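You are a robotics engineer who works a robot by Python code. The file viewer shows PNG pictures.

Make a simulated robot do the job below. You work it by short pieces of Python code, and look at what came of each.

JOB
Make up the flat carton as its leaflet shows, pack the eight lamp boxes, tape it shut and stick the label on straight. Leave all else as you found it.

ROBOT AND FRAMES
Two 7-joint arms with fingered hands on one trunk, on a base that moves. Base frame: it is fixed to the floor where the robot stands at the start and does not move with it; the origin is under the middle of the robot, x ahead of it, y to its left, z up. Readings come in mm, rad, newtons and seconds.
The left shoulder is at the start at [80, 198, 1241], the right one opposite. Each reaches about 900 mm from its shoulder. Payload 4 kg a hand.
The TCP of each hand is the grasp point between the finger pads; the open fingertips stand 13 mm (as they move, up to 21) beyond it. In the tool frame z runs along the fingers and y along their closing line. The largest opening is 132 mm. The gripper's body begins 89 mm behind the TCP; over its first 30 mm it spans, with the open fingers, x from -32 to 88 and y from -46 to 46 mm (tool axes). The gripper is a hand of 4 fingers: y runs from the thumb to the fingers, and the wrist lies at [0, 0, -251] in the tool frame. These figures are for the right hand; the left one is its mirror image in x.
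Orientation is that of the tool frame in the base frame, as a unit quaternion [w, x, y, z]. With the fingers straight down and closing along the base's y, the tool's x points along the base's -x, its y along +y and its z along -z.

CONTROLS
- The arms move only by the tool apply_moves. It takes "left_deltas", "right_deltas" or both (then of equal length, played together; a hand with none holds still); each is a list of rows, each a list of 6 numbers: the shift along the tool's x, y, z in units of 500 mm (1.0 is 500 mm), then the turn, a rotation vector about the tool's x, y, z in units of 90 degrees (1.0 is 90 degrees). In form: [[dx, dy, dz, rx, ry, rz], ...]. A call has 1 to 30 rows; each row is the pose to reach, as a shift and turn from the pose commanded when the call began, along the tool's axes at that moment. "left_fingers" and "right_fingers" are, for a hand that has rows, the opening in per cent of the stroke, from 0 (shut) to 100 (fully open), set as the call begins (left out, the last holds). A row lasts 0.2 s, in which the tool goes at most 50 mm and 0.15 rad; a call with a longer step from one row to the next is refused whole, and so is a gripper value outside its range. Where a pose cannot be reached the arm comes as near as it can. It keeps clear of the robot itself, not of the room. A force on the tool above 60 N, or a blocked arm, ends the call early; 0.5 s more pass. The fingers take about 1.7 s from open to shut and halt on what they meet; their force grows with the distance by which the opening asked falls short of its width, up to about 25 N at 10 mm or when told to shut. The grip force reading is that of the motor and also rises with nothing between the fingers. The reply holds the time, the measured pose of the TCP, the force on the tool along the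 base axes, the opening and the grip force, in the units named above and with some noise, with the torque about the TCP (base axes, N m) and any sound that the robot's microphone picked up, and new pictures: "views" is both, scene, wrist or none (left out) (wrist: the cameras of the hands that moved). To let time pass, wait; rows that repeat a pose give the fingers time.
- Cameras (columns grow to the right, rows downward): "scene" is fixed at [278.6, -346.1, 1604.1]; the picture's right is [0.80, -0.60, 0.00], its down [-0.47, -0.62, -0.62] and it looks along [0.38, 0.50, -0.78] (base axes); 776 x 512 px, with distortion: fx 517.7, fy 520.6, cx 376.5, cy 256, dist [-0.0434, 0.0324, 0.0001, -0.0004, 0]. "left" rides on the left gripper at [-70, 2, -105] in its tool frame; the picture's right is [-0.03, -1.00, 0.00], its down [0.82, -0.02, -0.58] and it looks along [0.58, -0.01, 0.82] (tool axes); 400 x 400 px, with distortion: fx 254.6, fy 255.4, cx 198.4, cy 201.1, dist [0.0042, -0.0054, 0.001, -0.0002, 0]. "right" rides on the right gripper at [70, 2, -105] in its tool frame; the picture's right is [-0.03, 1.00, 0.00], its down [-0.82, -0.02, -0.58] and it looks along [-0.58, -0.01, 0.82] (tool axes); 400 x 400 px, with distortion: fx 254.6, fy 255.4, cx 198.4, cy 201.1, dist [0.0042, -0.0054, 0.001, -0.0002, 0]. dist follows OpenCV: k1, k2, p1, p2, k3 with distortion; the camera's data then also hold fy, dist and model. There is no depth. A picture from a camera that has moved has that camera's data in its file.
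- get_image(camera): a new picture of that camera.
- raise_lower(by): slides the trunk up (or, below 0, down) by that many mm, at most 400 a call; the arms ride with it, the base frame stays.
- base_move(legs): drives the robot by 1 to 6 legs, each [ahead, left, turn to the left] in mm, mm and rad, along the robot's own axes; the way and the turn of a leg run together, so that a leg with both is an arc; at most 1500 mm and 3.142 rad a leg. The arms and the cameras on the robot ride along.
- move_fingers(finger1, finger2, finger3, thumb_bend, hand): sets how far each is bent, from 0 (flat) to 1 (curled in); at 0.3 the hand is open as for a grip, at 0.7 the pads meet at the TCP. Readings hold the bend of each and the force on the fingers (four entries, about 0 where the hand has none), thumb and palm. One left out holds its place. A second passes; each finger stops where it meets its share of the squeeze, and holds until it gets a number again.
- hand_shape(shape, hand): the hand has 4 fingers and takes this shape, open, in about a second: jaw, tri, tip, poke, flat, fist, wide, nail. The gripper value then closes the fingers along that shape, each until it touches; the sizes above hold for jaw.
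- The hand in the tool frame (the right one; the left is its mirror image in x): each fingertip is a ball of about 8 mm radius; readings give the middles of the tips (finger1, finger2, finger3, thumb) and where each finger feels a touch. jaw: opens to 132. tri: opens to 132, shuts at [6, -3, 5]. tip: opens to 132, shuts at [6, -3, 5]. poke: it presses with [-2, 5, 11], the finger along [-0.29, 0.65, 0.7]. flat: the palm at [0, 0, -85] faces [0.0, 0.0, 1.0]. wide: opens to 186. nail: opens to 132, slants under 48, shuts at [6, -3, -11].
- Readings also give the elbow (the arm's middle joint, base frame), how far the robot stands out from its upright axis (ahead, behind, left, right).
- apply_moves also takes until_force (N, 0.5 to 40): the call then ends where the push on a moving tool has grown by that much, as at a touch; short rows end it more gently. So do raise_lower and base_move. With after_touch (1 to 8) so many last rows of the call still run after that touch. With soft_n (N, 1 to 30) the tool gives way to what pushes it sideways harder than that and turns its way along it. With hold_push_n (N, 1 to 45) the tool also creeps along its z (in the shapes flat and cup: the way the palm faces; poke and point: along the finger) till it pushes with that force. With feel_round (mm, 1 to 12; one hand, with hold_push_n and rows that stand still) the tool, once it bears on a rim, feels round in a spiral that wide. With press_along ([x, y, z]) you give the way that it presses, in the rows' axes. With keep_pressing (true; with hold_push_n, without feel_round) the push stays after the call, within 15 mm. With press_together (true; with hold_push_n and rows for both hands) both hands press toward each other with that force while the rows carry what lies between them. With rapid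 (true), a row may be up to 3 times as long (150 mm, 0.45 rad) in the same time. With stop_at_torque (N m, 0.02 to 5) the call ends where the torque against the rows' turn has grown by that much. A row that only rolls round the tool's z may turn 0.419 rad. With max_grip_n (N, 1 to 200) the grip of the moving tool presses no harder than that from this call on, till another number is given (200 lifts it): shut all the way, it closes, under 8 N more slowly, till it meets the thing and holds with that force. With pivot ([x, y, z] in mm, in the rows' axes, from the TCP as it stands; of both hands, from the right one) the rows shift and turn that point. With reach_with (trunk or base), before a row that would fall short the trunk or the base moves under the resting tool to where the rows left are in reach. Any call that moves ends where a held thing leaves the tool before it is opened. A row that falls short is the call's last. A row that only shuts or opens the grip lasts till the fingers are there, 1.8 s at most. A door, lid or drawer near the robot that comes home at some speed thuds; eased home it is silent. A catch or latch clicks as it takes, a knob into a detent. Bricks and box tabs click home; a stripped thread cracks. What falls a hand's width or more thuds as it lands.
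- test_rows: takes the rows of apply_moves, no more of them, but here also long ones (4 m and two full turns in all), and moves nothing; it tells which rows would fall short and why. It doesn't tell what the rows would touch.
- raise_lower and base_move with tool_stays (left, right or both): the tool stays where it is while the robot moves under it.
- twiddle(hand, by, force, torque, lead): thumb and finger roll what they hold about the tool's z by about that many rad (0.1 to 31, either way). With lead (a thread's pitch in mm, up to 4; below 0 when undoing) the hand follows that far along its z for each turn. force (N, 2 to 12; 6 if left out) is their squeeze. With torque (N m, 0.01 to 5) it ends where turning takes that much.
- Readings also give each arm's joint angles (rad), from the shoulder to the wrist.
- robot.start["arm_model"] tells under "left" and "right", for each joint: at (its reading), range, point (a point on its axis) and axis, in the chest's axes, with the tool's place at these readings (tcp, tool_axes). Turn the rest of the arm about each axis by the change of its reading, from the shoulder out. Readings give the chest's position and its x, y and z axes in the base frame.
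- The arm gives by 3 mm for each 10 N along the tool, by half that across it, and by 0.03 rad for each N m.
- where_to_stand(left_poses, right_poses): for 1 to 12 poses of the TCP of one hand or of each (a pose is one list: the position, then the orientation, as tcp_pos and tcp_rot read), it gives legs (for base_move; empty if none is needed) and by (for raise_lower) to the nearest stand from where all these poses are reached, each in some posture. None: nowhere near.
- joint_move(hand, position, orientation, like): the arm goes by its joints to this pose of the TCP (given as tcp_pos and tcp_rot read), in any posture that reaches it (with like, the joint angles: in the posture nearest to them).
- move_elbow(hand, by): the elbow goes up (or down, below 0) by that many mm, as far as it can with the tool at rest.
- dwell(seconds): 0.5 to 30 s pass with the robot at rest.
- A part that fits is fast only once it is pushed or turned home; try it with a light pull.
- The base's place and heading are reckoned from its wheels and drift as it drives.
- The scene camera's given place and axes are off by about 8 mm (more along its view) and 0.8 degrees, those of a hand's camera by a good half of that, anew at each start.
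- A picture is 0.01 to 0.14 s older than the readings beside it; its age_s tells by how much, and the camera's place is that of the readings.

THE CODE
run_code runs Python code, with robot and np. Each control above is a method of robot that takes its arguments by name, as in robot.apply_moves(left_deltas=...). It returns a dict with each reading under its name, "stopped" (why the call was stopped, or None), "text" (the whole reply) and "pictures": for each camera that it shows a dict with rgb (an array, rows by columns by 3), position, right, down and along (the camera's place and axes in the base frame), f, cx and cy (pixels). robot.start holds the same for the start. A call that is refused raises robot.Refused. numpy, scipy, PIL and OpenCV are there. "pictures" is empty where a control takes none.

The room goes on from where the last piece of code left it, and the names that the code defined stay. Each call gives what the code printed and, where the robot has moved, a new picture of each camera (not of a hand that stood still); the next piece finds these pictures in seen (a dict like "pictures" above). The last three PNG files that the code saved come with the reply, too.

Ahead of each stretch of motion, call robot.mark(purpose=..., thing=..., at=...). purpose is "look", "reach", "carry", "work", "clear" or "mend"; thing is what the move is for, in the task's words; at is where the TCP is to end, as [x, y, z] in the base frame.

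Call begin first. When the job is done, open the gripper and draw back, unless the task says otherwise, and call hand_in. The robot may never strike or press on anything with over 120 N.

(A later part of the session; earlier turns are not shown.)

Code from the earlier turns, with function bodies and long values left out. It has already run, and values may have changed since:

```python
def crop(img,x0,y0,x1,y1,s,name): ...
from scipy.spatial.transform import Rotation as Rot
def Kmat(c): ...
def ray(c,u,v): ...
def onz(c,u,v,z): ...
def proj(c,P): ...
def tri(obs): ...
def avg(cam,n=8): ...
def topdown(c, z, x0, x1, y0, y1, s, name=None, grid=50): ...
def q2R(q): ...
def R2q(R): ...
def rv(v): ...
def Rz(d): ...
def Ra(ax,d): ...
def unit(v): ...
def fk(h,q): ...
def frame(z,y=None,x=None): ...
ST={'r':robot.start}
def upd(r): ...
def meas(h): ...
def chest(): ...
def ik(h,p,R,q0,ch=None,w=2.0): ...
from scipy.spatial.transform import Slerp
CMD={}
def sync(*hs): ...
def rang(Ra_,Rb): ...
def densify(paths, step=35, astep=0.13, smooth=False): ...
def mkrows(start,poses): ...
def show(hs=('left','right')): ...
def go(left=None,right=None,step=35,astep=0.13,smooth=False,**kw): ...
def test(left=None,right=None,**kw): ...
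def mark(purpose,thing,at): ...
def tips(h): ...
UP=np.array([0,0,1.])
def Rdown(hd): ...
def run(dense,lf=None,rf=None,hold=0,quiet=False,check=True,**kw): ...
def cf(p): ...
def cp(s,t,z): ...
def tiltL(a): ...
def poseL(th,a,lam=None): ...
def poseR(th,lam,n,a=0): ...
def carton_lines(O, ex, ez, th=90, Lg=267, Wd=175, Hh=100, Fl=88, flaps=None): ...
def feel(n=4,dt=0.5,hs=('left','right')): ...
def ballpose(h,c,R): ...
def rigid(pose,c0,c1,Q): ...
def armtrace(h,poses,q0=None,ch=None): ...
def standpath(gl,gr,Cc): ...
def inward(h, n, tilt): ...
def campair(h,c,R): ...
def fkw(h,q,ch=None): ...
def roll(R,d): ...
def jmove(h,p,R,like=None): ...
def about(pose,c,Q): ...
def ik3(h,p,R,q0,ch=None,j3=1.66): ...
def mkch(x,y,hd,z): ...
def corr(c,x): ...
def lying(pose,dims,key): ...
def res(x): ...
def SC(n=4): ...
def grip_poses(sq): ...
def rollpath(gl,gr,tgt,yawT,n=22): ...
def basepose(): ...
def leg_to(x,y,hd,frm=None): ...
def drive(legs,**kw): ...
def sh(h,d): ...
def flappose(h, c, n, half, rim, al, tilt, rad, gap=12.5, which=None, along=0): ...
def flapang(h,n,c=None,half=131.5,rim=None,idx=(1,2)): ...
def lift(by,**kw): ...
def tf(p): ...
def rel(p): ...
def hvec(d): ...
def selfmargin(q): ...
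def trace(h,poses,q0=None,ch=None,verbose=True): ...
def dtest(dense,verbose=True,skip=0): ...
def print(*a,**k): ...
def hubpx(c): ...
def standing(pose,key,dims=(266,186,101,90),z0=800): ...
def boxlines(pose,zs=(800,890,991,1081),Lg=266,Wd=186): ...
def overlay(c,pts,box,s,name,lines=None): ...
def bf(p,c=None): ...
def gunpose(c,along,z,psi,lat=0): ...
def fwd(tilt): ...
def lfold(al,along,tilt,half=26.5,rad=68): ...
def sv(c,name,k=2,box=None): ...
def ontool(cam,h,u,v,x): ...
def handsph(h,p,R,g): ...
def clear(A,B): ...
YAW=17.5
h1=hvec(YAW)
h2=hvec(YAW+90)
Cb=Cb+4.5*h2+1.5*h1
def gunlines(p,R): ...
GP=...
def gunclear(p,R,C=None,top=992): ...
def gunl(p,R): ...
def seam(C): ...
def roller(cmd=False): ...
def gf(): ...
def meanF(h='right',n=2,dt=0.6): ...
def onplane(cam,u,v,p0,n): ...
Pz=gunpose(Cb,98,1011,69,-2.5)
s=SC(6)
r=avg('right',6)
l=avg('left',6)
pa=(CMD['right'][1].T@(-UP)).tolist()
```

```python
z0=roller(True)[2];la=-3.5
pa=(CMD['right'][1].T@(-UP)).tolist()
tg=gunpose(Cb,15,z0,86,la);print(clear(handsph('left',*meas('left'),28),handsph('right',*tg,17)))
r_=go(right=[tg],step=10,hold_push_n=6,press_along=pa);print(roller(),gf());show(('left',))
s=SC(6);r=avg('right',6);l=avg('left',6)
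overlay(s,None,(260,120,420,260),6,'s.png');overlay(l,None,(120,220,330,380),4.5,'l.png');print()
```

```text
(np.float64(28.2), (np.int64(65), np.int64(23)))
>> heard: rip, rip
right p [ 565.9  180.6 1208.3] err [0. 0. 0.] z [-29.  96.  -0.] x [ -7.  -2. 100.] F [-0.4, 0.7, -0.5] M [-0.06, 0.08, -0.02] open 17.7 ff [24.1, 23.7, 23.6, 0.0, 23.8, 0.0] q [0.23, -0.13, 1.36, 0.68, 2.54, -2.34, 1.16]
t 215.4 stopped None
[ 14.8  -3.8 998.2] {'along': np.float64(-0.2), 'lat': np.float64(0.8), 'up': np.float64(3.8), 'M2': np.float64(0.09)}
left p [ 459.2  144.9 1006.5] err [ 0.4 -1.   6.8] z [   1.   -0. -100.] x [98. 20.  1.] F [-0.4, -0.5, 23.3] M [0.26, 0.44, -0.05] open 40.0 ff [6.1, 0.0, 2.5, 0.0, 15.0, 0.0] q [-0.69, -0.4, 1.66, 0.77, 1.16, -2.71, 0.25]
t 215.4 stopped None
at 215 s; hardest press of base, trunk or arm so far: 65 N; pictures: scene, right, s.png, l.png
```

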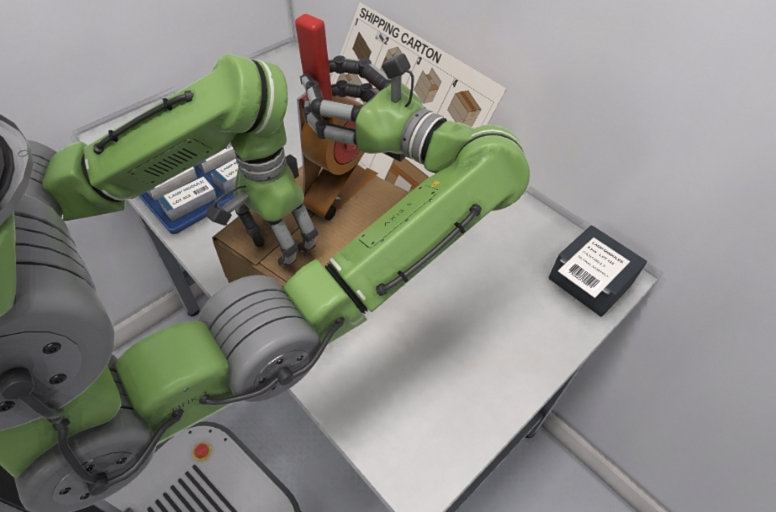

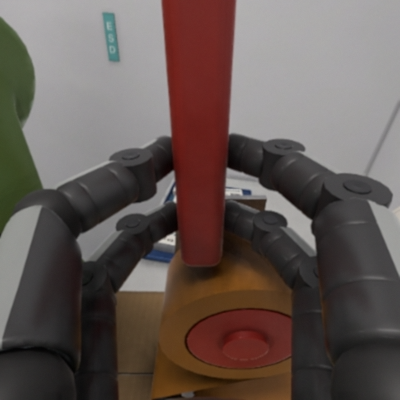

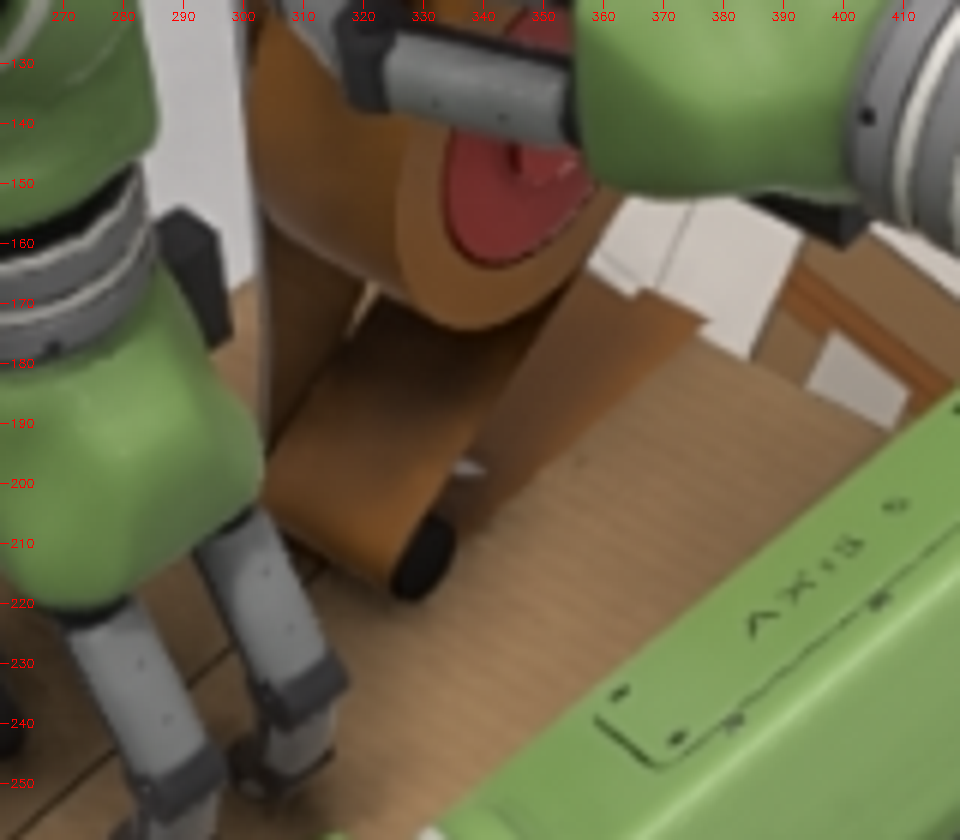

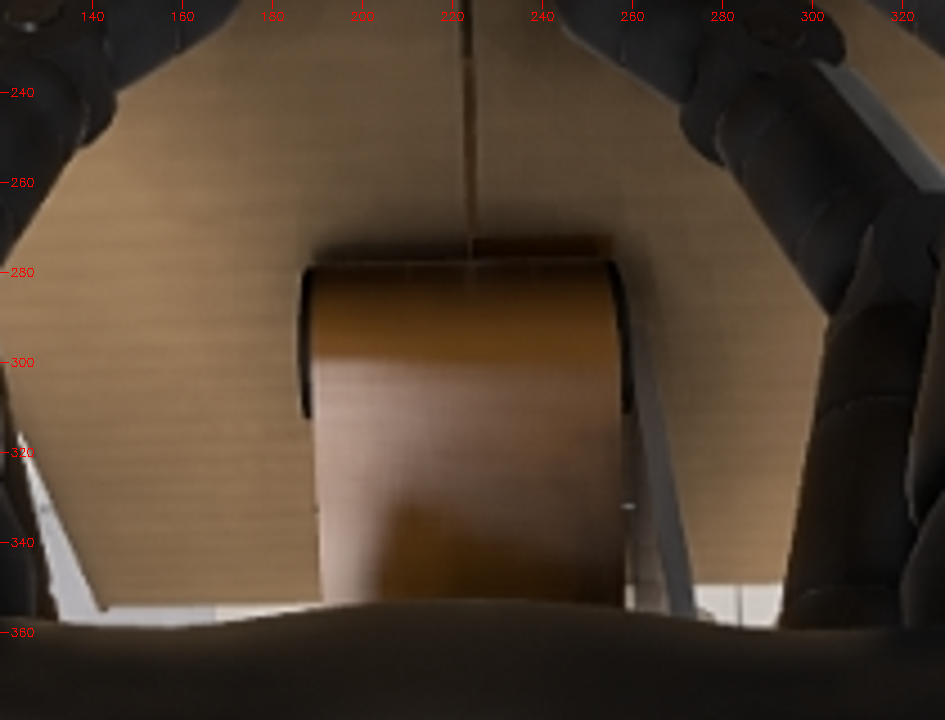

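```python
def lhold(along,lat,z,tilt=20,roll=25):
    R=Ra(h1,-roll)@fwd(tilt)
    return (Cb*[1,1,0]+h1*along+h2*lat+UP*z-R@np.array([-18,0,5.]),R)
print(lhold(-40,70,1001)[1][:,2]@h2,lhold(-40,70,1001)[1][:,2]@h1)
seqR=[(15,998,86),(-40,998,70),(-90,998,50),(-133,998,30),(-145,985,25),(-145,925,25),(-145,925,50),(-145,925,70)]
qR=ST['r']['right_joint angles']
for (x,y,hd,z) in [(-130,70,13,1330),(-170,60,13,1330),(-170,90,5,1330),(-130,120,0,1330),(-210,50,13,1330)]:
    ch=mkch(x,y,hd,z);print('--',x,y,hd)
    trace('left',[lhold(-30,70,1001)],ch=ch)
    trace('right',[gunpose(Cb,*a,-3.5) for a in seqR],q0=qR,ch=ch)
    for a in seqR[3:6]:
        p,R=gunpose(Cb,*a,-3.5);e=p+R@np.array([90,0,0]);cm=p+R@np.array([95,0,-105]);print(round(np.hypot(*(e-ch[0])[:2])),round(np.hypot(*(cm-ch[0])[:2])),round(e[2]),end=' | ')
    print()
```

```text
-0.39713126196710286 0.34202014332566877
-- -130 70 13
left q [ -15    9  159    3   77 -151  -85] err 0 0.00 m 0.85 elbow [  81.  293. 1217.] wrist [ 387.  316. 1225.] wloc [ 559.  123. -105.]
right q [  16  137  -18   31  233 -221   64] err 7 0.04 m 1.96 elbow [ 324.  -83. 1268.] wrist [ 626.  -62. 1211.] wloc [ 707. -299. -119.]
right q [  20   42  118    3  247 -235   60] err 0 0.00 m 1.01 elbow [ 227. -100. 1219.] wrist [ 534.  -93. 1204.] wloc [ 610. -308. -126.]
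right q [  28  -29  166   34  260 -250   43] err 0 0.00 m 0.30 elbow [ 115. -112. 1171.] wrist [ 421. -128. 1177.] wloc [ 493. -317. -153.]
right q [  38  -78  166   80  281 -275   26] err 0 0.00 m -0.20 elbow [  25. -110. 1131.] wrist [ 328. -158. 1128.] wloc [ 395. -325. -202.]
right q [  41  -88  166   82  286 -285   17] err 1 0.01 m -0.30 elbow [   5. -108. 1129.] wrist [ 306. -164. 1100.] wloc [ 372. -326. -230.]
right q [  41  -81  165   55  275 -284   -6] err 0 0.00 m -0.23 elbow [  18. -110. 1130.] wrist [ 307. -165. 1040.] wloc [ 373. -327. -290.]
right q [  33  -57  166   47  265 -262   37] err 0 0.00 m 0.02 elbow [  66. -113. 1143.] wrist [ 369. -145. 1104.] wloc [ 438. -322. -226.]
right q [  27  -19  165    5  252 -248   56] err 0 0.00 m 0.40 elbow [ 131. -111. 1183.] wrist [ 434. -125. 1131.] wloc [ 505. -316. -199.]
309 354 1173 | 284 333 1138 | 284 333 1078 | 
-- -170 60 13
left q [ -14   33  133    3   77 -149  -88] err 0 0.00 m 1.05 elbow [  81.  289. 1223.] wrist [ 387.  316. 1225.] wloc [ 600.  124. -105.]
right q [  15  139  -20   32  223 -205   56] err 22 0.14 m 1.98 elbow [ 285.  -91. 1271.] wrist [ 587.  -69. 1218.] wloc [ 708. -295. -112.]
right q [  19   70   85    3  243 -233   53] err 0 0.00 m 1.29 elbow [ 228. -105. 1235.] wrist [ 534.  -93. 1204.] wloc [ 651. -307. -126.]
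right q [  26   -2  160    3  253 -245   29] err 0 0.00 m 0.57 elbow [ 115. -120. 1200.] wrist [ 421. -128. 1177.] wloc [ 534. -317. -153.]
right q [  34  -58  166   57  269 -263   12] err 0 0.00 m 0.00 elbow [  23. -123. 1142.] wrist [ 328. -158. 1128.] wloc [ 437. -324. -202.]
right q [  37  -68  166   59  272 -271    2] err 0 0.00 m -0.10 elbow [   5. -122. 1136.] wrist [ 307. -165. 1100.] wloc [ 414. -326. -230.]
right q [  37  -60  165   31  260 -268  -24] err 0 0.00 m -0.02 elbow [  19. -125. 1139.] wrist [ 307. -165. 1040.] wloc [ 414. -326. -290.]
right q [  30  -33  166   15  255 -254   22] err 0 0.00 m 0.26 elbow [  69. -124. 1166.] wrist [ 369. -145. 1104.] wloc [ 479. -321. -226.]
right q [  25    5  143    3  249 -243   53] err 0 0.00 m 0.64 elbow [ 131. -119. 1183.] wrist [ 434. -125. 1131.] wloc [ 547. -316. -199.]
348 390 1173 | 324 368 1138 | 324 368 1078 | 
-- -170 90 5
left q [  -4   15  152    3   75 -149  -83] err 0 0.00 m 0.75 elbow [  80.  302. 1218.] wrist [ 387.  316. 1225.] wloc [ 574.  176. -105.]
right q [   4  140  -20   33  219 -200   54] err 32 0.20 m 1.99 elbow [ 260.  -85. 1273.] wrist [ 563.  -70. 1222.] wloc [ 716. -224. -108.]
right q [   8   92   57    3  245 -237   50] err 0 0.00 m 1.52 elbow [ 230.  -97. 1252.] wrist [ 533.  -93. 1204.] wloc [ 685. -244. -126.]
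right q [  14   13  144    3  258 -251   34] err 0 0.00 m 0.72 elbow [ 115. -111. 1201.] wrist [ 421. -128. 1177.] wloc [ 570. -269. -153.]
right q [  23  -43  166   37  275 -271   15] err 0 0.00 m 0.16 elbow [  25. -115. 1155.] wrist [ 328. -158. 1128.] wloc [ 475. -290. -202.]
right q [  25  -53  166   41  279 -280    6] err 0 0.00 m 0.06 elbow [   7. -114. 1146.] wrist [ 307. -165. 1100.] wloc [ 453. -295. -230.]
right q [  25  -43  165    8  262 -274  -24] err 0 0.00 m 0.16 elbow [  25. -117. 1154.] wrist [ 307. -165. 1040.] wloc [ 453. -295. -290.]
right q [  19  -15  157    3  259 -260   24] err 0 0.00 m 0.44 elbow [  71. -115. 1175.] wrist [ 369. -145. 1104.] wloc [ 516. -281. -226.]
right q [  14   21  126    3  252 -249   56] err 0 0.00 m 0.80 elbow [ 132. -110. 1186.] wrist [ 434. -125. 1131.] wloc [ 583. -266. -199.]
350 399 1173 | 326 378 1138 | 326 378 1078 | 
-- -130 120 0
left q [   0  -22  164   42   78 -164  -68] err 0 0.00 m 0.37 elbow [  83.  317. 1177.] wrist [ 387.  316. 1225.] wloc [ 517.  196. -105.]
right q [  -2  139  -20   32  227 -213   60] err 23 0.14 m 1.99 elbow [ 283.  -72. 1271.] wrist [ 586.  -67. 1218.] wloc [ 716. -187. -112.]
right q [   3   72   83    3  252 -244   61] err 0 0.00 m 1.32 elbow [ 228.  -85. 1236.] wrist [ 534.  -93. 1204.] wloc [ 664. -213. -126.]
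right q [  11    1  157    3  267 -262   43] err 0 0.00 m 0.60 elbow [ 117.  -96. 1200.] wrist [ 421. -128. 1177.] wloc [ 551. -248. -153.]
right q [  20  -57  166   55  286 -282   29] err 5 0.03 m 0.02 elbow [  22.  -93. 1143.] wrist [ 323. -155. 1129.] wloc [ 453. -275. -201.]
right q [  23  -69  166   60  286 -286   16] err 8 0.05 m -0.10 elbow [   0.  -90. 1135.] wrist [ 297. -160. 1101.] wloc [ 427. -280. -229.]
right q [  23  -59  166   29  274 -286   -9] err 6 0.03 m -0.00 elbow [  18.  -94. 1141.] wrist [ 300. -161. 1041.] wloc [ 430. -281. -289.]
right q [  16  -28  166    8  272 -276   38] err 0 0.00 m 0.31 elbow [  73.  -98. 1172.] wrist [ 369. -145. 1104.] wloc [ 499. -265. -226.]
right q [  10    8  140    3  261 -259   65] err 0 0.00 m 0.68 elbow [ 132.  -96. 1184.] wrist [ 434. -125. 1131.] wloc [ 564. -245. -199.]
315 373 1173 | 292 355 1138 | 292 355 1078 | 
-- -210 50 13
left q [ -13   59  103    3   76 -145  -92] err 0 0.00 m 1.28 elbow [  81.  285. 1235.] wrist [ 387.  316. 1225.] wloc [ 641.  125. -105.]
right q [  14  140  -21   33  214 -189   49] err 38 0.24 m 1.99 elbow [ 245.  -98. 1274.] wrist [ 547.  -73. 1224.] wloc [ 710. -290. -106.]
right q [  18  110   31    7  239 -230   41] err 0 0.00 m 1.70 elbow [ 232. -109. 1265.] wrist [ 533.  -93. 1204.] wloc [ 692. -307. -126.]
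right q [  23   21  136    3  250 -241   25] err 0 0.00 m 0.80 elbow [ 115. -126. 1202.] wrist [ 421. -128. 1177.] wloc [ 575. -316. -153.]
right q [  31  -36  166   27  260 -256   -2] err 0 0.00 m 0.23 elbow [  24. -134. 1163.] wrist [ 328. -158. 1128.] wloc [ 478. -324. -202.]
right q [  33  -46  166   32  261 -260  -12] err 0 0.00 m 0.12 elbow [   5. -135. 1152.] wrist [ 307. -165. 1100.] wloc [ 455. -325. -230.]
right q [  33  -35  162    3  249 -257  -39] err 0 0.00 m 0.23 elbow [  24. -136. 1156.] wrist [ 307. -165. 1040.] wloc [ 455. -325. -290.]
right q [  27   -8  150    3  250 -248   15] err 0 0.00 m 0.51 elbow [  70. -132. 1174.] wrist [ 369. -145. 1104.] wloc [ 520. -320. -226.]
right q [  23   30  117    3  245 -239   48] err 0 0.00 m 0.89 elbow [ 132. -125. 1188.] wrist [ 434. -125. 1131.] wloc [ 588. -315. -199.]
389 426 1173 | 363 403 1138 | 363 403 1078 |
at 215 s; hardest press of base, trunk or arm so far: 65 N; pictures: none, as the robot has not moved
```

```python
cL,cR=CMD['left'],CMD['right']
mark('work','tape the bottom seam: step back for the near half',meas('right')[0])
r_=drive([[-150,0,0]],tool_stays='both');print(roller(),gf());show()
l=avg('left',4);overlay(l,None,(0,0,400,400),2.5,'l.png',seam(Cb)+boxlines([Cb[0],Cb[1],YAW],zs=(890,989)));print()
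```

```text
base -78 79 13.2 [-80.9, 77.7, 0.228] None [730.0, 275.0, 289.0, 352.0]
[ 13.8  -2.6 999.2] {'along': np.float64(0.7), 'lat': np.float64(-1.2), 'up': np.float64(6.8), 'M2': np.float64(0.09)}
left p [ 458.5  145.5 1007.3] err [0. 0. 0.] z [   2.   -1. -100.] x [98. 20.  2.] F [3.5, 1.5, 20.7] M [0.13, 0.34, -0.01] open 40.9 ff [7.0, 0.0, 2.2, 0.1, 10.8, 0.0] q [-0.51, 0.31, 1.09, 0.57, 1.03, -2.56, -0.06]
right p [ 565.2  181.4 1209.2] err [0. 0. 0.] z [-29.  96.  -0.] x [ -7.  -2. 100.] F [1.0, -0.9, 2.5] M [-0.08, 0.07, -0.04] open 17.2 ff [25.0, 22.6, 23.0, 0.1, 24.0, 0.0] q [0.17, 0.76, 0.68, 0.22, 2.42, -2.27, 0.85]
t 219.2 stopped None
at 219 s; hardest press of base, trunk or arm so far: 65 N; pictures: scene, l.png
```

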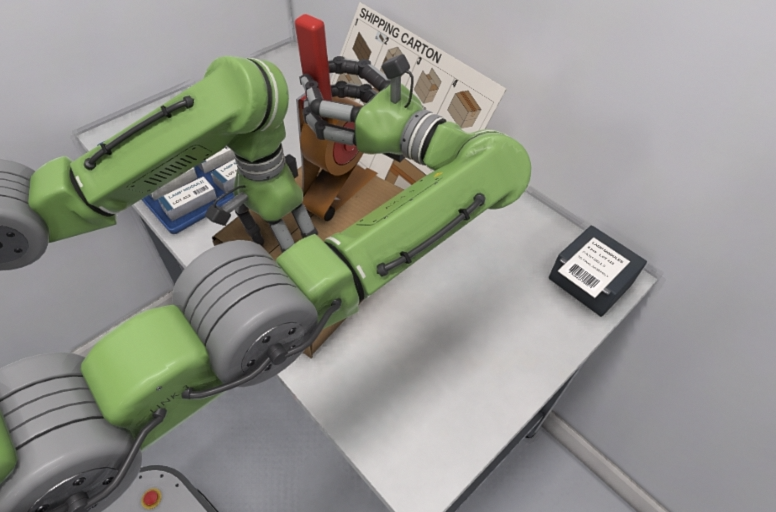

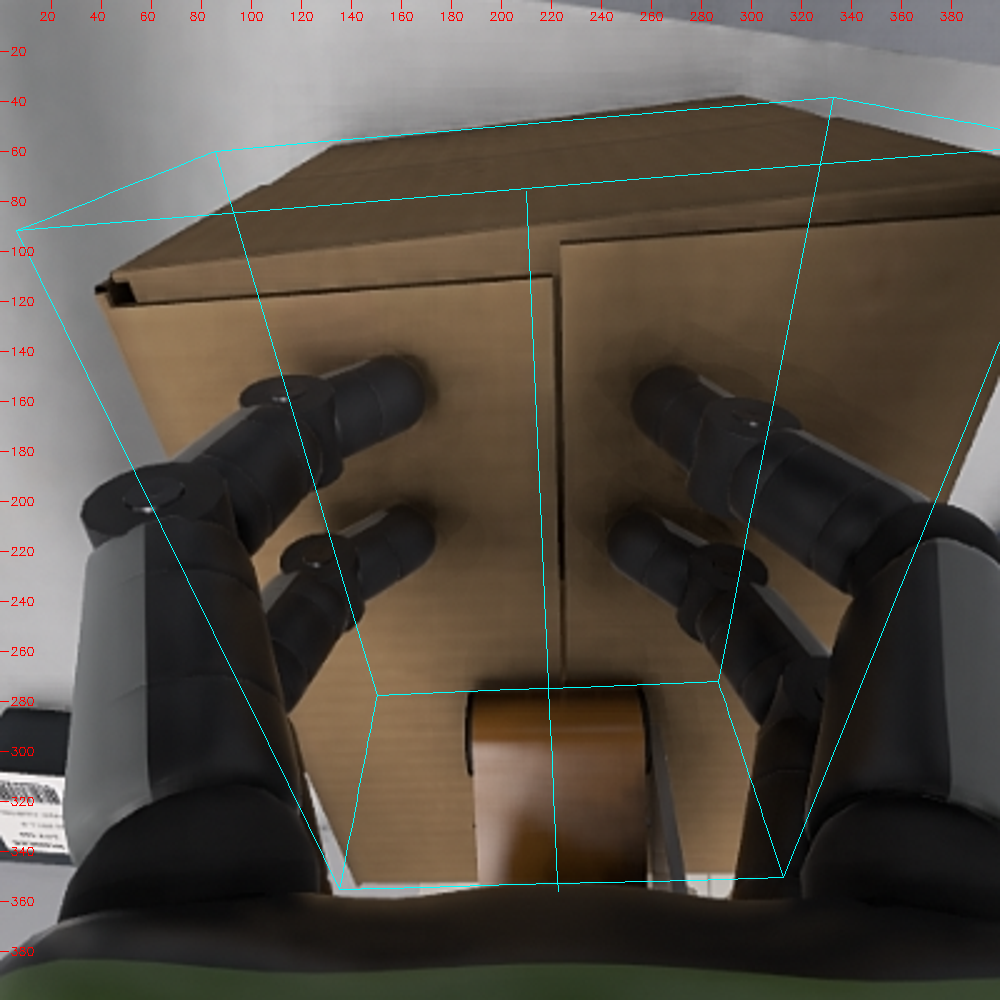

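```python
p0,R0=CMD['left']
Lh=lhold(-30,66,1007);sl=Slerp([0,1],Rot.from_matrix([R0,Lh[1]]))
PL=[(p0+UP*20,R0),(lhold(-85,50,1030)[0],sl(0.6).as_matrix()),lhold(-40,66,1020),Lh]
d=densify({'left':PL},30,0.12,True)
Rp=meas('right');G=np.c_[Rp[0]+GP@Rp[1].T,np.ones(len(GP))*2]
print([clear(handsph('left',*a,28 if i<4 else 14),np.vstack([G,handsph('right',*Rp,17)]))[0] for i,a in enumerate(d['left'])])
S=handsph('left',*Lh,12);print(min(bf(x[:3],Cb)[1]-x[3] for x in S))
assert dtest(d)
mark('reach','hold the carton by its left flap',Lh[0])
run({'left':d['left'][:1]},check=False,quiet=True)
run({'left':d['left'][1:]},lf=6,check=False,quiet=True)
r_=go(left=[CMD['left']],hold=5,hold_push_n=16,press_along=(Lh[1].T@(-UP)).tolist());print(roller(),gf());print([bf(t,Cb) for t in tips('left')])
```

```text
[np.float64(33.4), np.float64(55.5), np.float64(58.4), np.float64(51.9), np.float64(37.7), np.float64(23.8)]
37.384496836297465
left p [ 500.6  244.7 1014.9] err [0. 0. 0.] z [ 45. -28. -85.] x [85. 42. 32.] F [-1.8, 1.7, 17.0] M [-0.11, 0.27, -0.03] open 6.9 ff [0.1, 0.1, 0.0, 0.1, 17.9, 0.0] q [-0.17, -0.04, 1.07, 1.1, 0.98, -2.01, -0.48]
t 223.1 stopped None
[ 12.9  -2.2 998.9] {'along': np.float64(-0.6), 'lat': np.float64(0.7), 'up': np.float64(1.6), 'M2': np.float64(0.13)}
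[array([ -28.4,   57.2, 1009.8]), array([   5.3,   62.4, 1021.8]), array([   5.3,   85. , 1011. ]), array([ -28.9,   75.8, 1003.6])]
at 223 s; hardest press of base, trunk or arm so far: 65 N; pictures: scene, left
```

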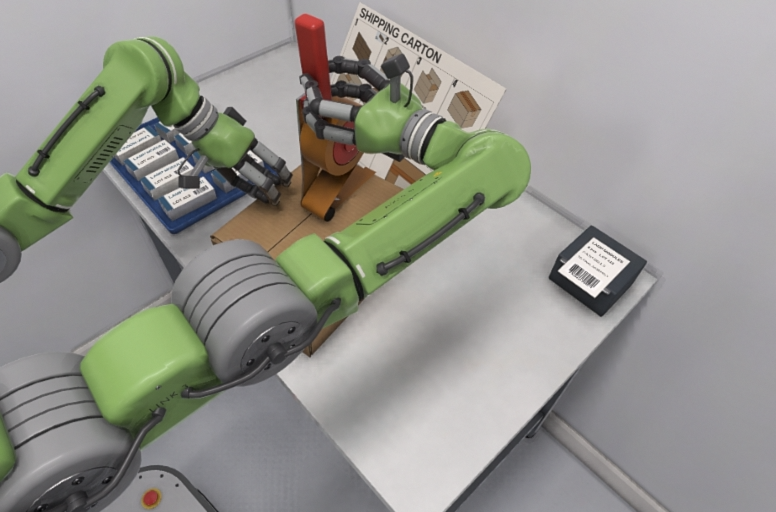

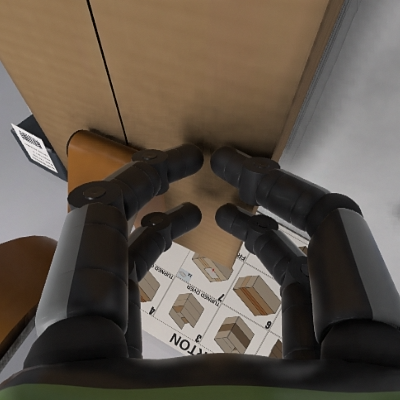

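```python
z0=roller(True)[2]
tg=gunpose(Cb,-104,z0,70,-1.5)
trace('right',[gunpose(Cb,-50,z0,79,-1.5),tg])
print(clear(handsph('left',*meas('left'),12),handsph('right',*gunpose(Cb,-50,z0,79,-1.5),17)),clear(handsph('left',*meas('left'),12),handsph('right',*tg,17)))
mark('work','tape the bottom seam',tg[0])
pa=(CMD['right'][1].T@(-UP)).tolist()
d=densify({'right':[tg]},11,0.1);d['right']=[CMD['right']]*2+d['right']
r_=run(d,hold_push_n=7,press_along=pa);print(roller(),gf());show(('left',))
s=SC(6);r=avg('right',6);l=avg('left',6)
overlay(s,None,(200,120,420,320),4.5,'s.png');overlay(r,None,(0,200,400,400),2.5,'r.png',seam(Cb)+boxlines([Cb[0],Cb[1],YAW],zs=(890,989)));print()
```

```text
right q [  21   24  141    3  248 -235   80] err 0 0.00 m 0.83 elbow [ 248.  -91. 1212.] wrist [ 555.  -84. 1209.] wloc [ 579. -303. -116.]
right q [  26  -29  166   45  259 -244   85] err 0 0.00 m 0.30 elbow [ 167. -100. 1167.] wrist [ 472. -110. 1205.] wloc [ 493. -309. -120.]
(np.float64(86.3), (np.int64(62), np.int64(45))) (np.float64(99.9), (np.int64(63), np.int64(30)))
>> heard: rip, rip, rip
right p [ 394.6  129.9 1204.5] err [0. 0. 0.] z [-29.  96.   1.] x [-35. -11.  93.] F [-0.1, 0.3, 4.4] M [0.07, -0.4, -0.04] open 17.1 ff [23.1, 26.5, 20.3, 0.0, 26.6, 0.1] q [0.26, -0.23, 1.37, 0.8, 2.62, -2.41, 0.94]
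t 227.4 stopped None
[-101.1    0.3  999.4] {'along': np.float64(-0.0), 'lat': np.float64(0.3), 'up': np.float64(8.7), 'M2': np.float64(-0.4)}
left p [ 501.5  245.3 1016.4] err [0.9 0.6 1.5] z [ 45. -28. -85.] x [85. 42. 32.] F [-1.6, 0.9, 20.0] M [-0.07, 0.37, -0.03] open 7.6 ff [0.0, 0.1, 0.1, 0.0, 19.6, 0.1] q [-0.17, -0.04, 1.06, 1.09, 0.98, -2.01, -0.48]
t 227.4 stopped None
at 227 s; hardest press of base, trunk or arm so far: 65 N; pictures: scene, right, s.png, r.png
```

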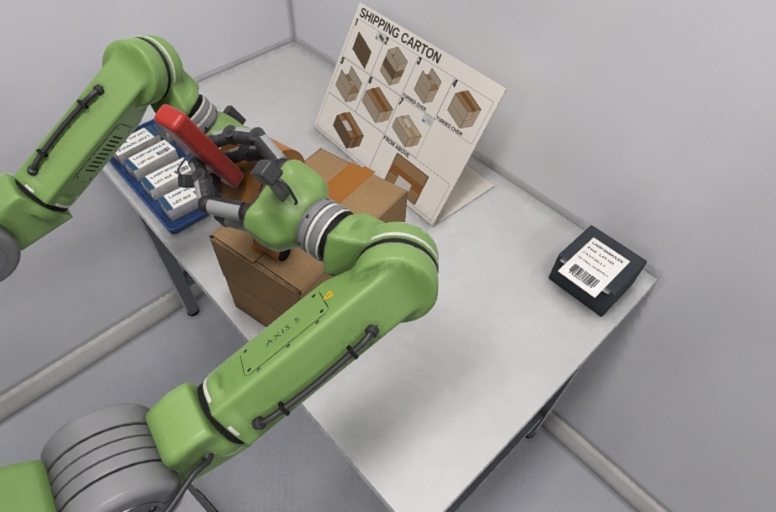

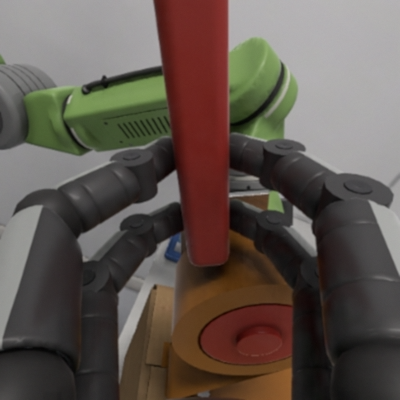

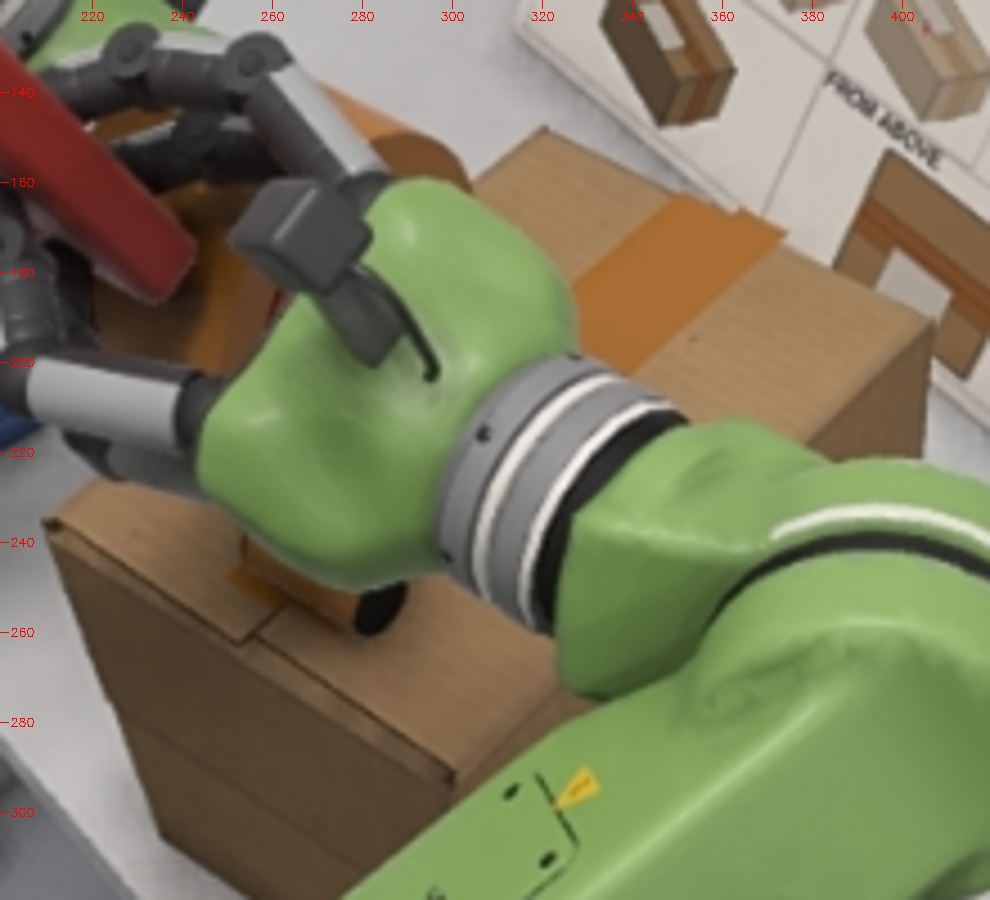

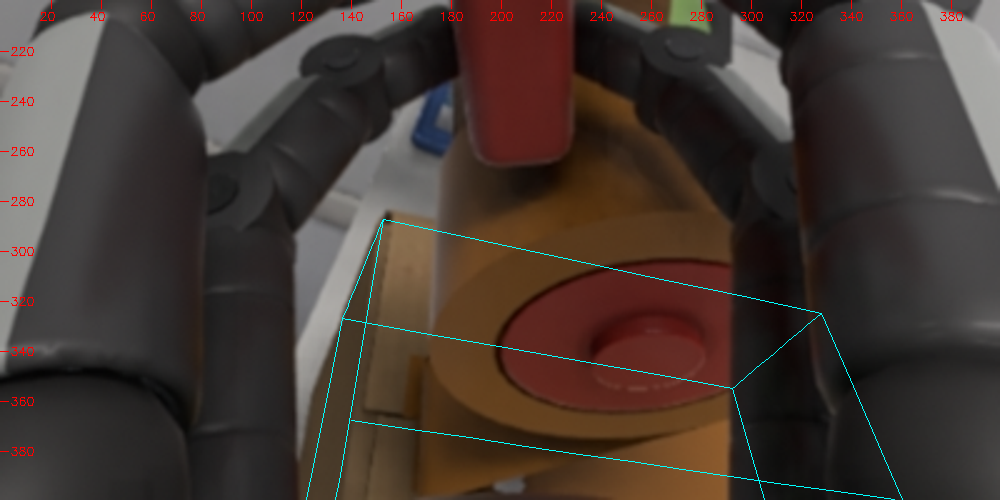

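```python
mark('work','tape the bottom seam: step back for the near wall',meas('right')[0])
r_=drive([[-135,0,0]],tool_stays='both');print(roller(),gf());show()
r=avg('right',6);s=SC(6)
overlay(r,None,(100,260,240,400),7,'r.png',seam(Cb)+boxlines([Cb[0],Cb[1],YAW],zs=(890,989)));overlay(s,None,(190,200,350,350),6,'s.png');print()
```

```text
base -213 47 13.2 [-217.2, 47.9, 0.231] None [772.0, 275.0, 275.0, 364.0]
[-105.8    0.3  998.6] {'along': np.float64(0.6), 'lat': np.float64(0.5), 'up': np.float64(8.2), 'M2': np.float64(-0.35)}
left p [ 499.3  244.8 1017.8] err [0. 0. 0.] z [ 46. -27. -85.] x [85. 42. 32.] F [2.7, 2.4, 19.3] M [-0.07, 0.24, -0.03] open 6.8 ff [0.1, 0.0, 0.0, 0.0, 18.4, 0.1] q [-0.13, 0.61, 0.64, 0.64, 0.85, -1.72, -0.73]
right p [ 391.2  128.8 1203.9] err [0. 0. 0.] z [-30.  95.   0.] x [-34. -11.  93.] F [0.4, 0.6, 3.9] M [0.11, -0.33, 0.03] open 17.1 ff [22.8, 25.8, 20.0, 0.0, 26.6, 0.0] q [0.2, 0.49, 0.88, 0.39, 2.49, -2.33, 0.7]
t 231.1 stopped None
at 231 s; hardest press of base, trunk or arm so far: 65 N; pictures: scene, right, r.png, s.png
```

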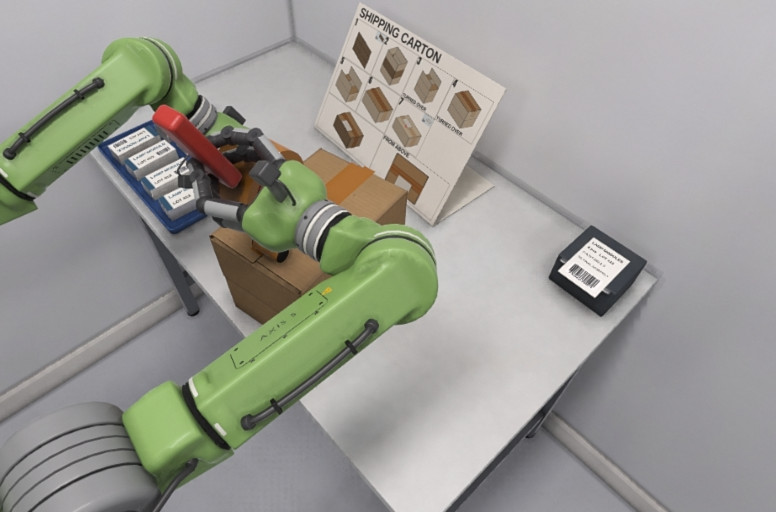

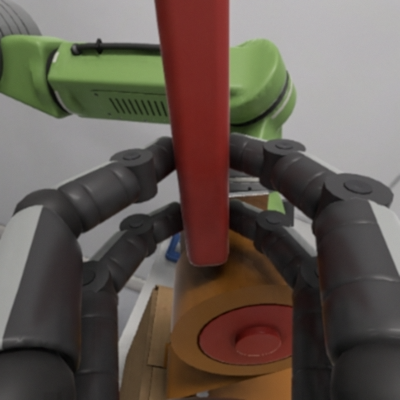

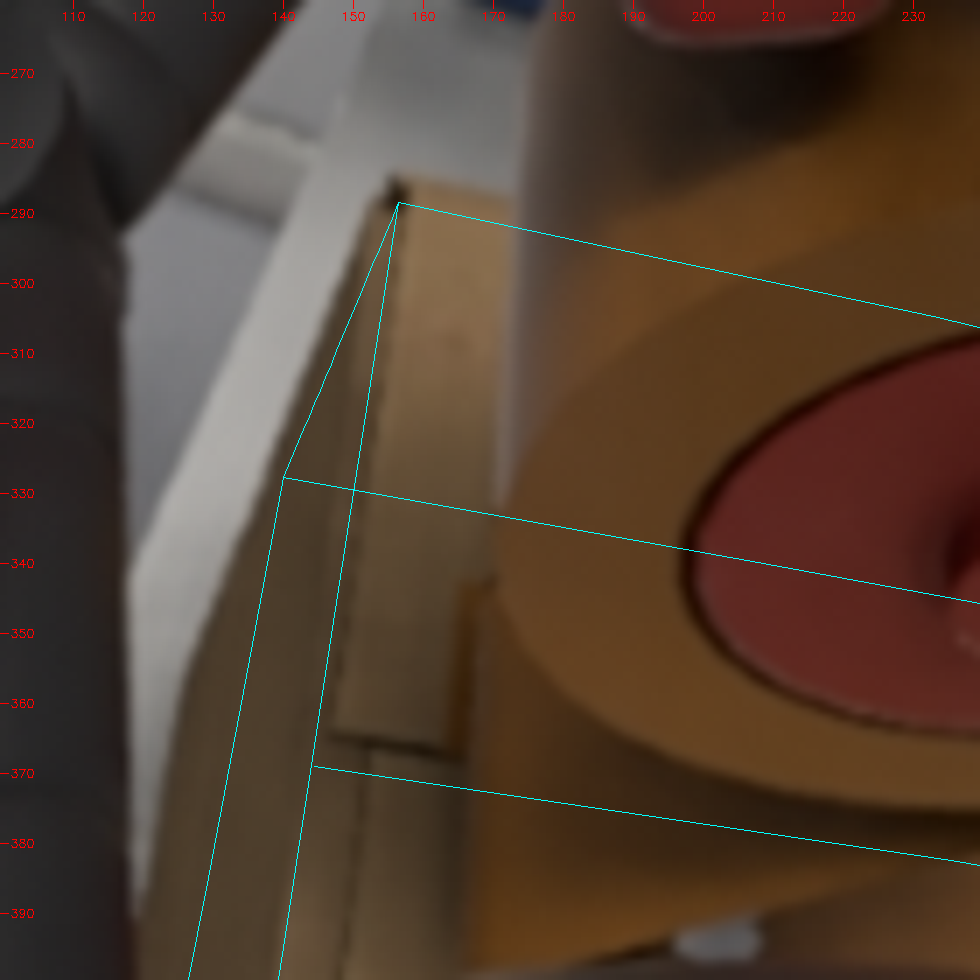

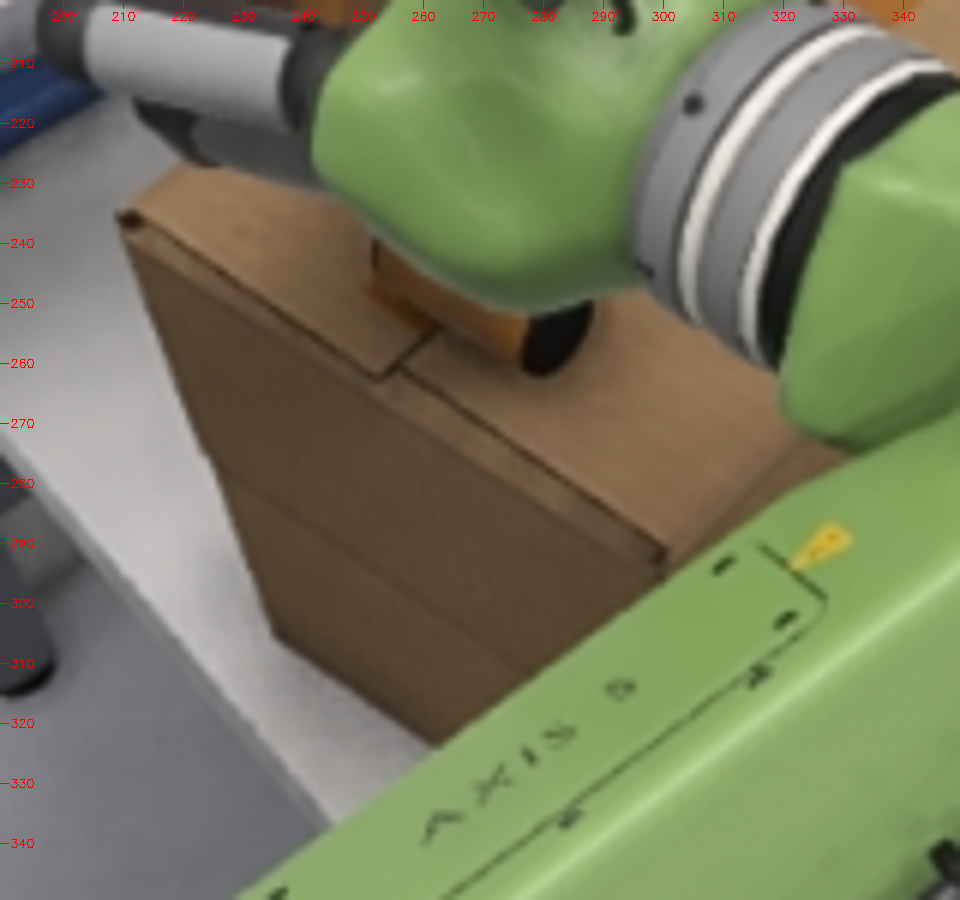

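```python
la=0.3
P=[gunpose(Cb,a,z,ps,la) for a,z,ps in [(-114,998.5,57),(-124,996,42),(-133,992,27),(-140,990,26),(-140.5,986,25),(-138.5,980,25),(-138,974,25)]]
d=densify({'right':P},22,0.085)
trace('right',P[::2]);print(len(d['right']))
mark('work','tape the bottom seam: round the near edge',P[-1][0])
r_=run({'right':d['right'][:-4]},quiet=True);print(roller(),gf())
r_=run({'right':d['right'][-4:]},hold=1);print(roller(),gf());show(('left',))
r=avg('right',6);s=SC(6)
overlay(s,None,(170,190,350,370),5.5,'s.png');print()
```

```text
right q [  22   22  139    3  249 -238   40] err 0 0.00 m 0.81 elbow [ 112. -127. 1204.] wrist [ 419. -125. 1189.] wloc [ 576. -311. -136.]
right q [  30  -38  166   27  257 -253  -11] err 0 0.00 m 0.21 elbow [  17. -135. 1156.] wrist [ 321. -156. 1113.] wloc [ 474. -319. -212.]
right q [  31  -44  166   31  258 -256  -15] err 0 0.00 m 0.15 elbow [   8. -136. 1150.] wrist [ 310. -160. 1101.] wloc [ 462. -320. -224.]
right q [  31  -41  166   23  255 -255  -21] err 0 0.00 m 0.18 elbow [  13. -136. 1153.] wrist [ 312. -159. 1089.] wloc [ 465. -320. -236.]
15
>> heard: rip
[-130.5   -0.3  994.6] {'along': np.float64(-0.4), 'lat': np.float64(-0.2), 'up': np.float64(4.1), 'M2': np.float64(-0.49)}
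right p [ 235.4   80.7 1090.2] err [-1.3 -0.2  1.2] z [-30.  95.   0.] x [-88. -28.  39.] F [0.3, 0.0, 3.3] M [0.25, -0.86, 0.02] open 17.3 ff [20.4, 29.8, 16.5, 0.0, 30.9, 0.0] q [0.31, -0.28, 1.07, 0.96, 2.67, -2.55, 0.04]
t 235.0 stopped None
[-135.     0.9  982.1] {'along': np.float64(0.3), 'lat': np.float64(-0.1), 'up': np.float64(7.6), 'M2': np.float64(-0.9)}
left p [ 500.5  246.8 1018.7] err [1.2 2.  0.9] z [ 46. -27. -85.] x [85. 42. 32.] F [0.4, 1.0, 4.8] M [-0.03, 0.08, -0.01] open 8.4 ff [0.0, 0.0, 0.0, 0.0, 4.7, 0.1] q [-0.13, 0.61, 0.64, 0.64, 0.85, -1.72, -0.73]
t 235.0 stopped None
at 235 s; hardest press of base, trunk or arm so far: 65 N; pictures: scene, right, s.png
```

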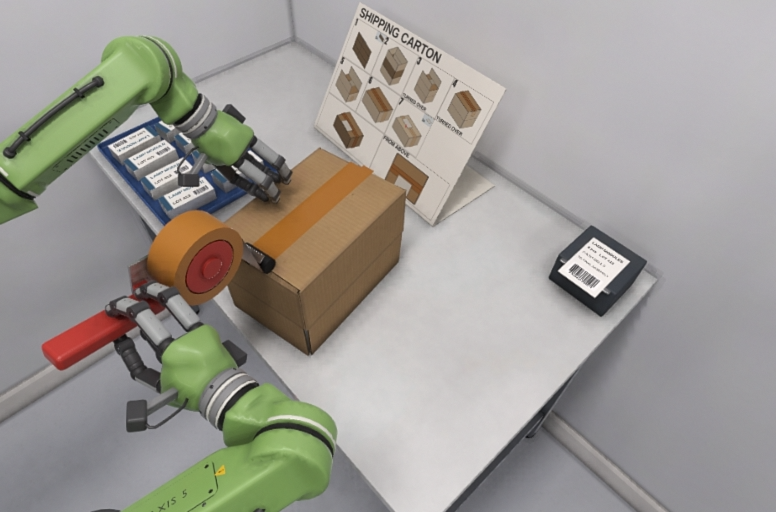

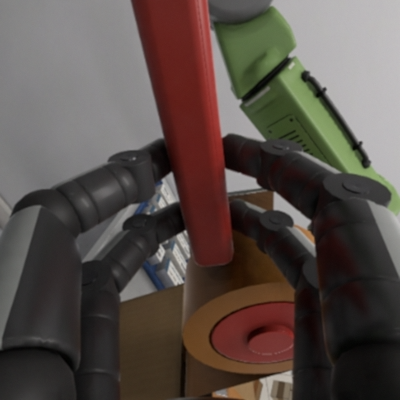

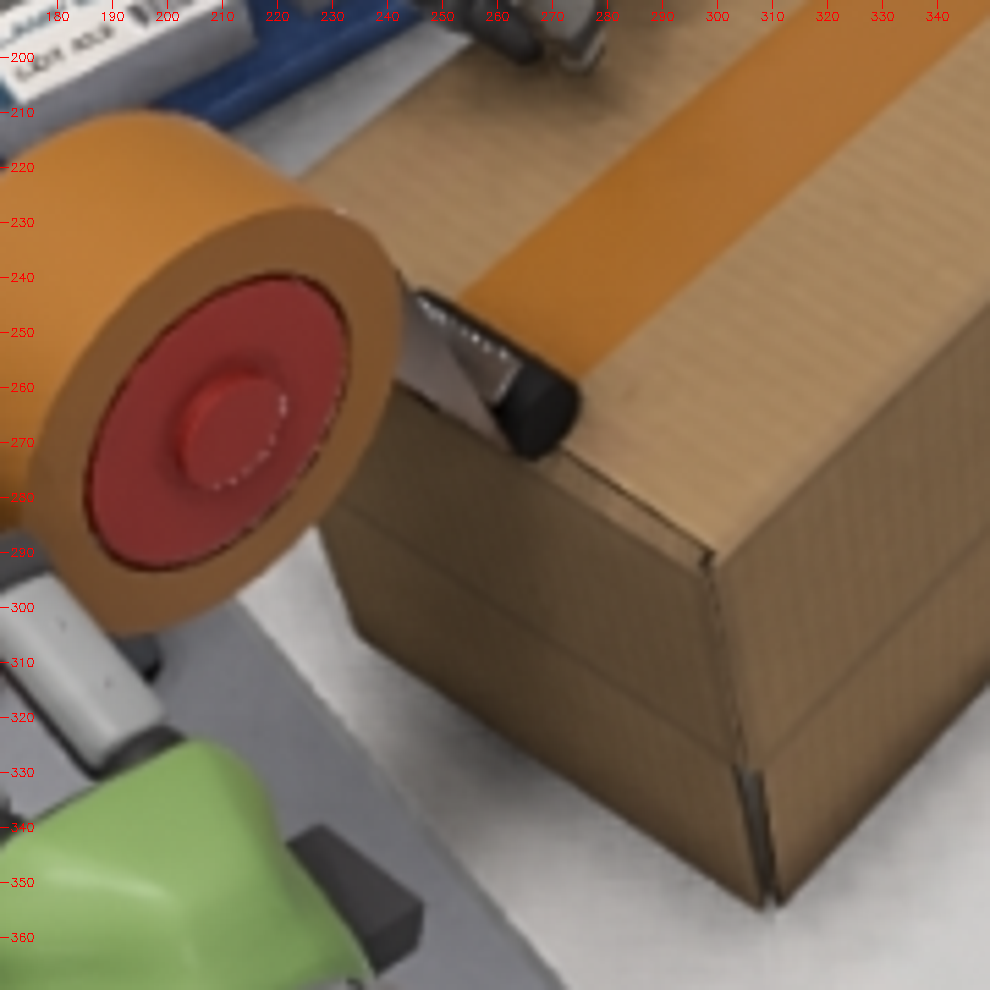

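```python
for uv in [(298,295),(270,275.5),(245,262),(275,258),(254,243),(299,290)]: print('top',uv,bf(onz(s,*uv,988),Cb))
print([bf(onplane(s,268,264.5,Cb+h2*la_,h2),Cb) for la_ in(-30,-33,-36)])
print([bf(t,Cb) for t in tips('left')],ST['r']['left_fingertips'],chest()[0])
l=avg('left',4);overlay(l,None,(0,0,400,400),2.5,'l.png',seam(Cb)+boxlines([Cb[0],Cb[1],YAW],zs=(890,989)));print()
```

```text
top (298, 295) [-132.6  -91.2  988. ]
top (270, 275.5) [-130.7  -35.   988. ]
top (245, 262) [-134.3   12.8  988. ]
top (275, 258) [-102.1  -18.6  988. ]
top (254, 243) [-99.3  27.9 988. ]
top (299, 290) [-125.2  -86.7  988. ]
[array([-125.6,  -30. , 1005.3]), array([-127.8,  -33. , 1009.9]), array([-130. ,  -36. , 1014.4])]
[array([ -27.8,   59.1, 1013.5]), array([   5.9,   64.5, 1025.7]), array([   5.9,   87.1, 1014.9]), array([ -28.3,   81.2, 1003.5])] [[-17.9, 11.9, 5.3], [18.3, 12.2, 4.8], [18.2, -12.9, 4.9], [-18.3, -12.3, 4.8]] [-212.9   47.8 1326.2]
at 235 s; hardest press of base, trunk or arm so far: 65 N; pictures: l.png
```

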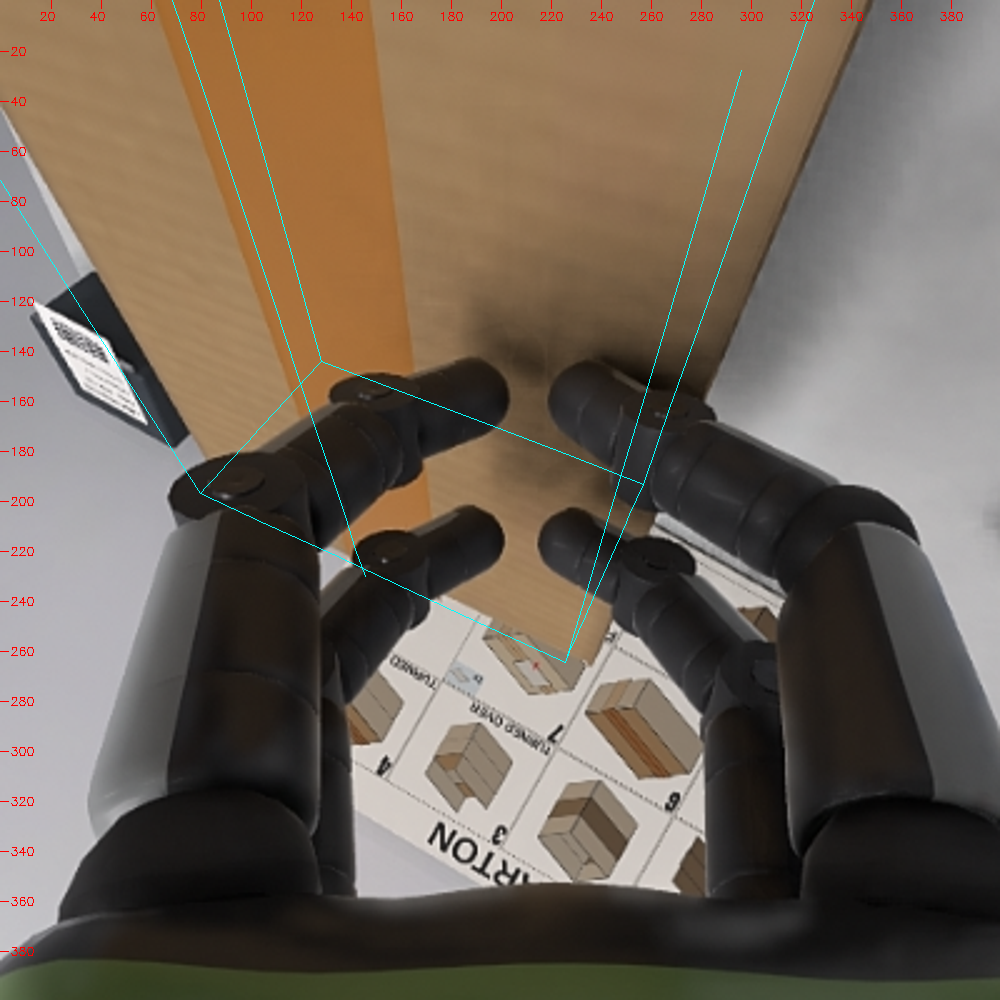

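```python
L3=sh('left',-UP*4.5)
P=[gunpose(Cb,a,z,ps,la_) for a,z,ps,la_ in [(-144,984,25,1.5),(-149,988,25,2.5),(-149,985,25,3),(-145,982,25,3.5)]]
mark('work','tape the bottom seam: round the near edge',P[-1][0])
r_=go(left=[L3]*4,right=P,step=9,hold=1,quiet=True);print(roller(),gf(),ST['r']['left_contact_force'])
s=SC(6);overlay(s,None,(190,210,330,330),7,'s.png');print()
```

```text
[-145.3    4.3  980.4] {'along': np.float64(0.5), 'lat': np.float64(0.2), 'up': np.float64(0.1), 'M2': np.float64(0.35)} [-1.7, -0.6, 8.9]
at 237 s; hardest press of base, trunk or arm so far: 65 N; pictures: scene, right, s.png
```

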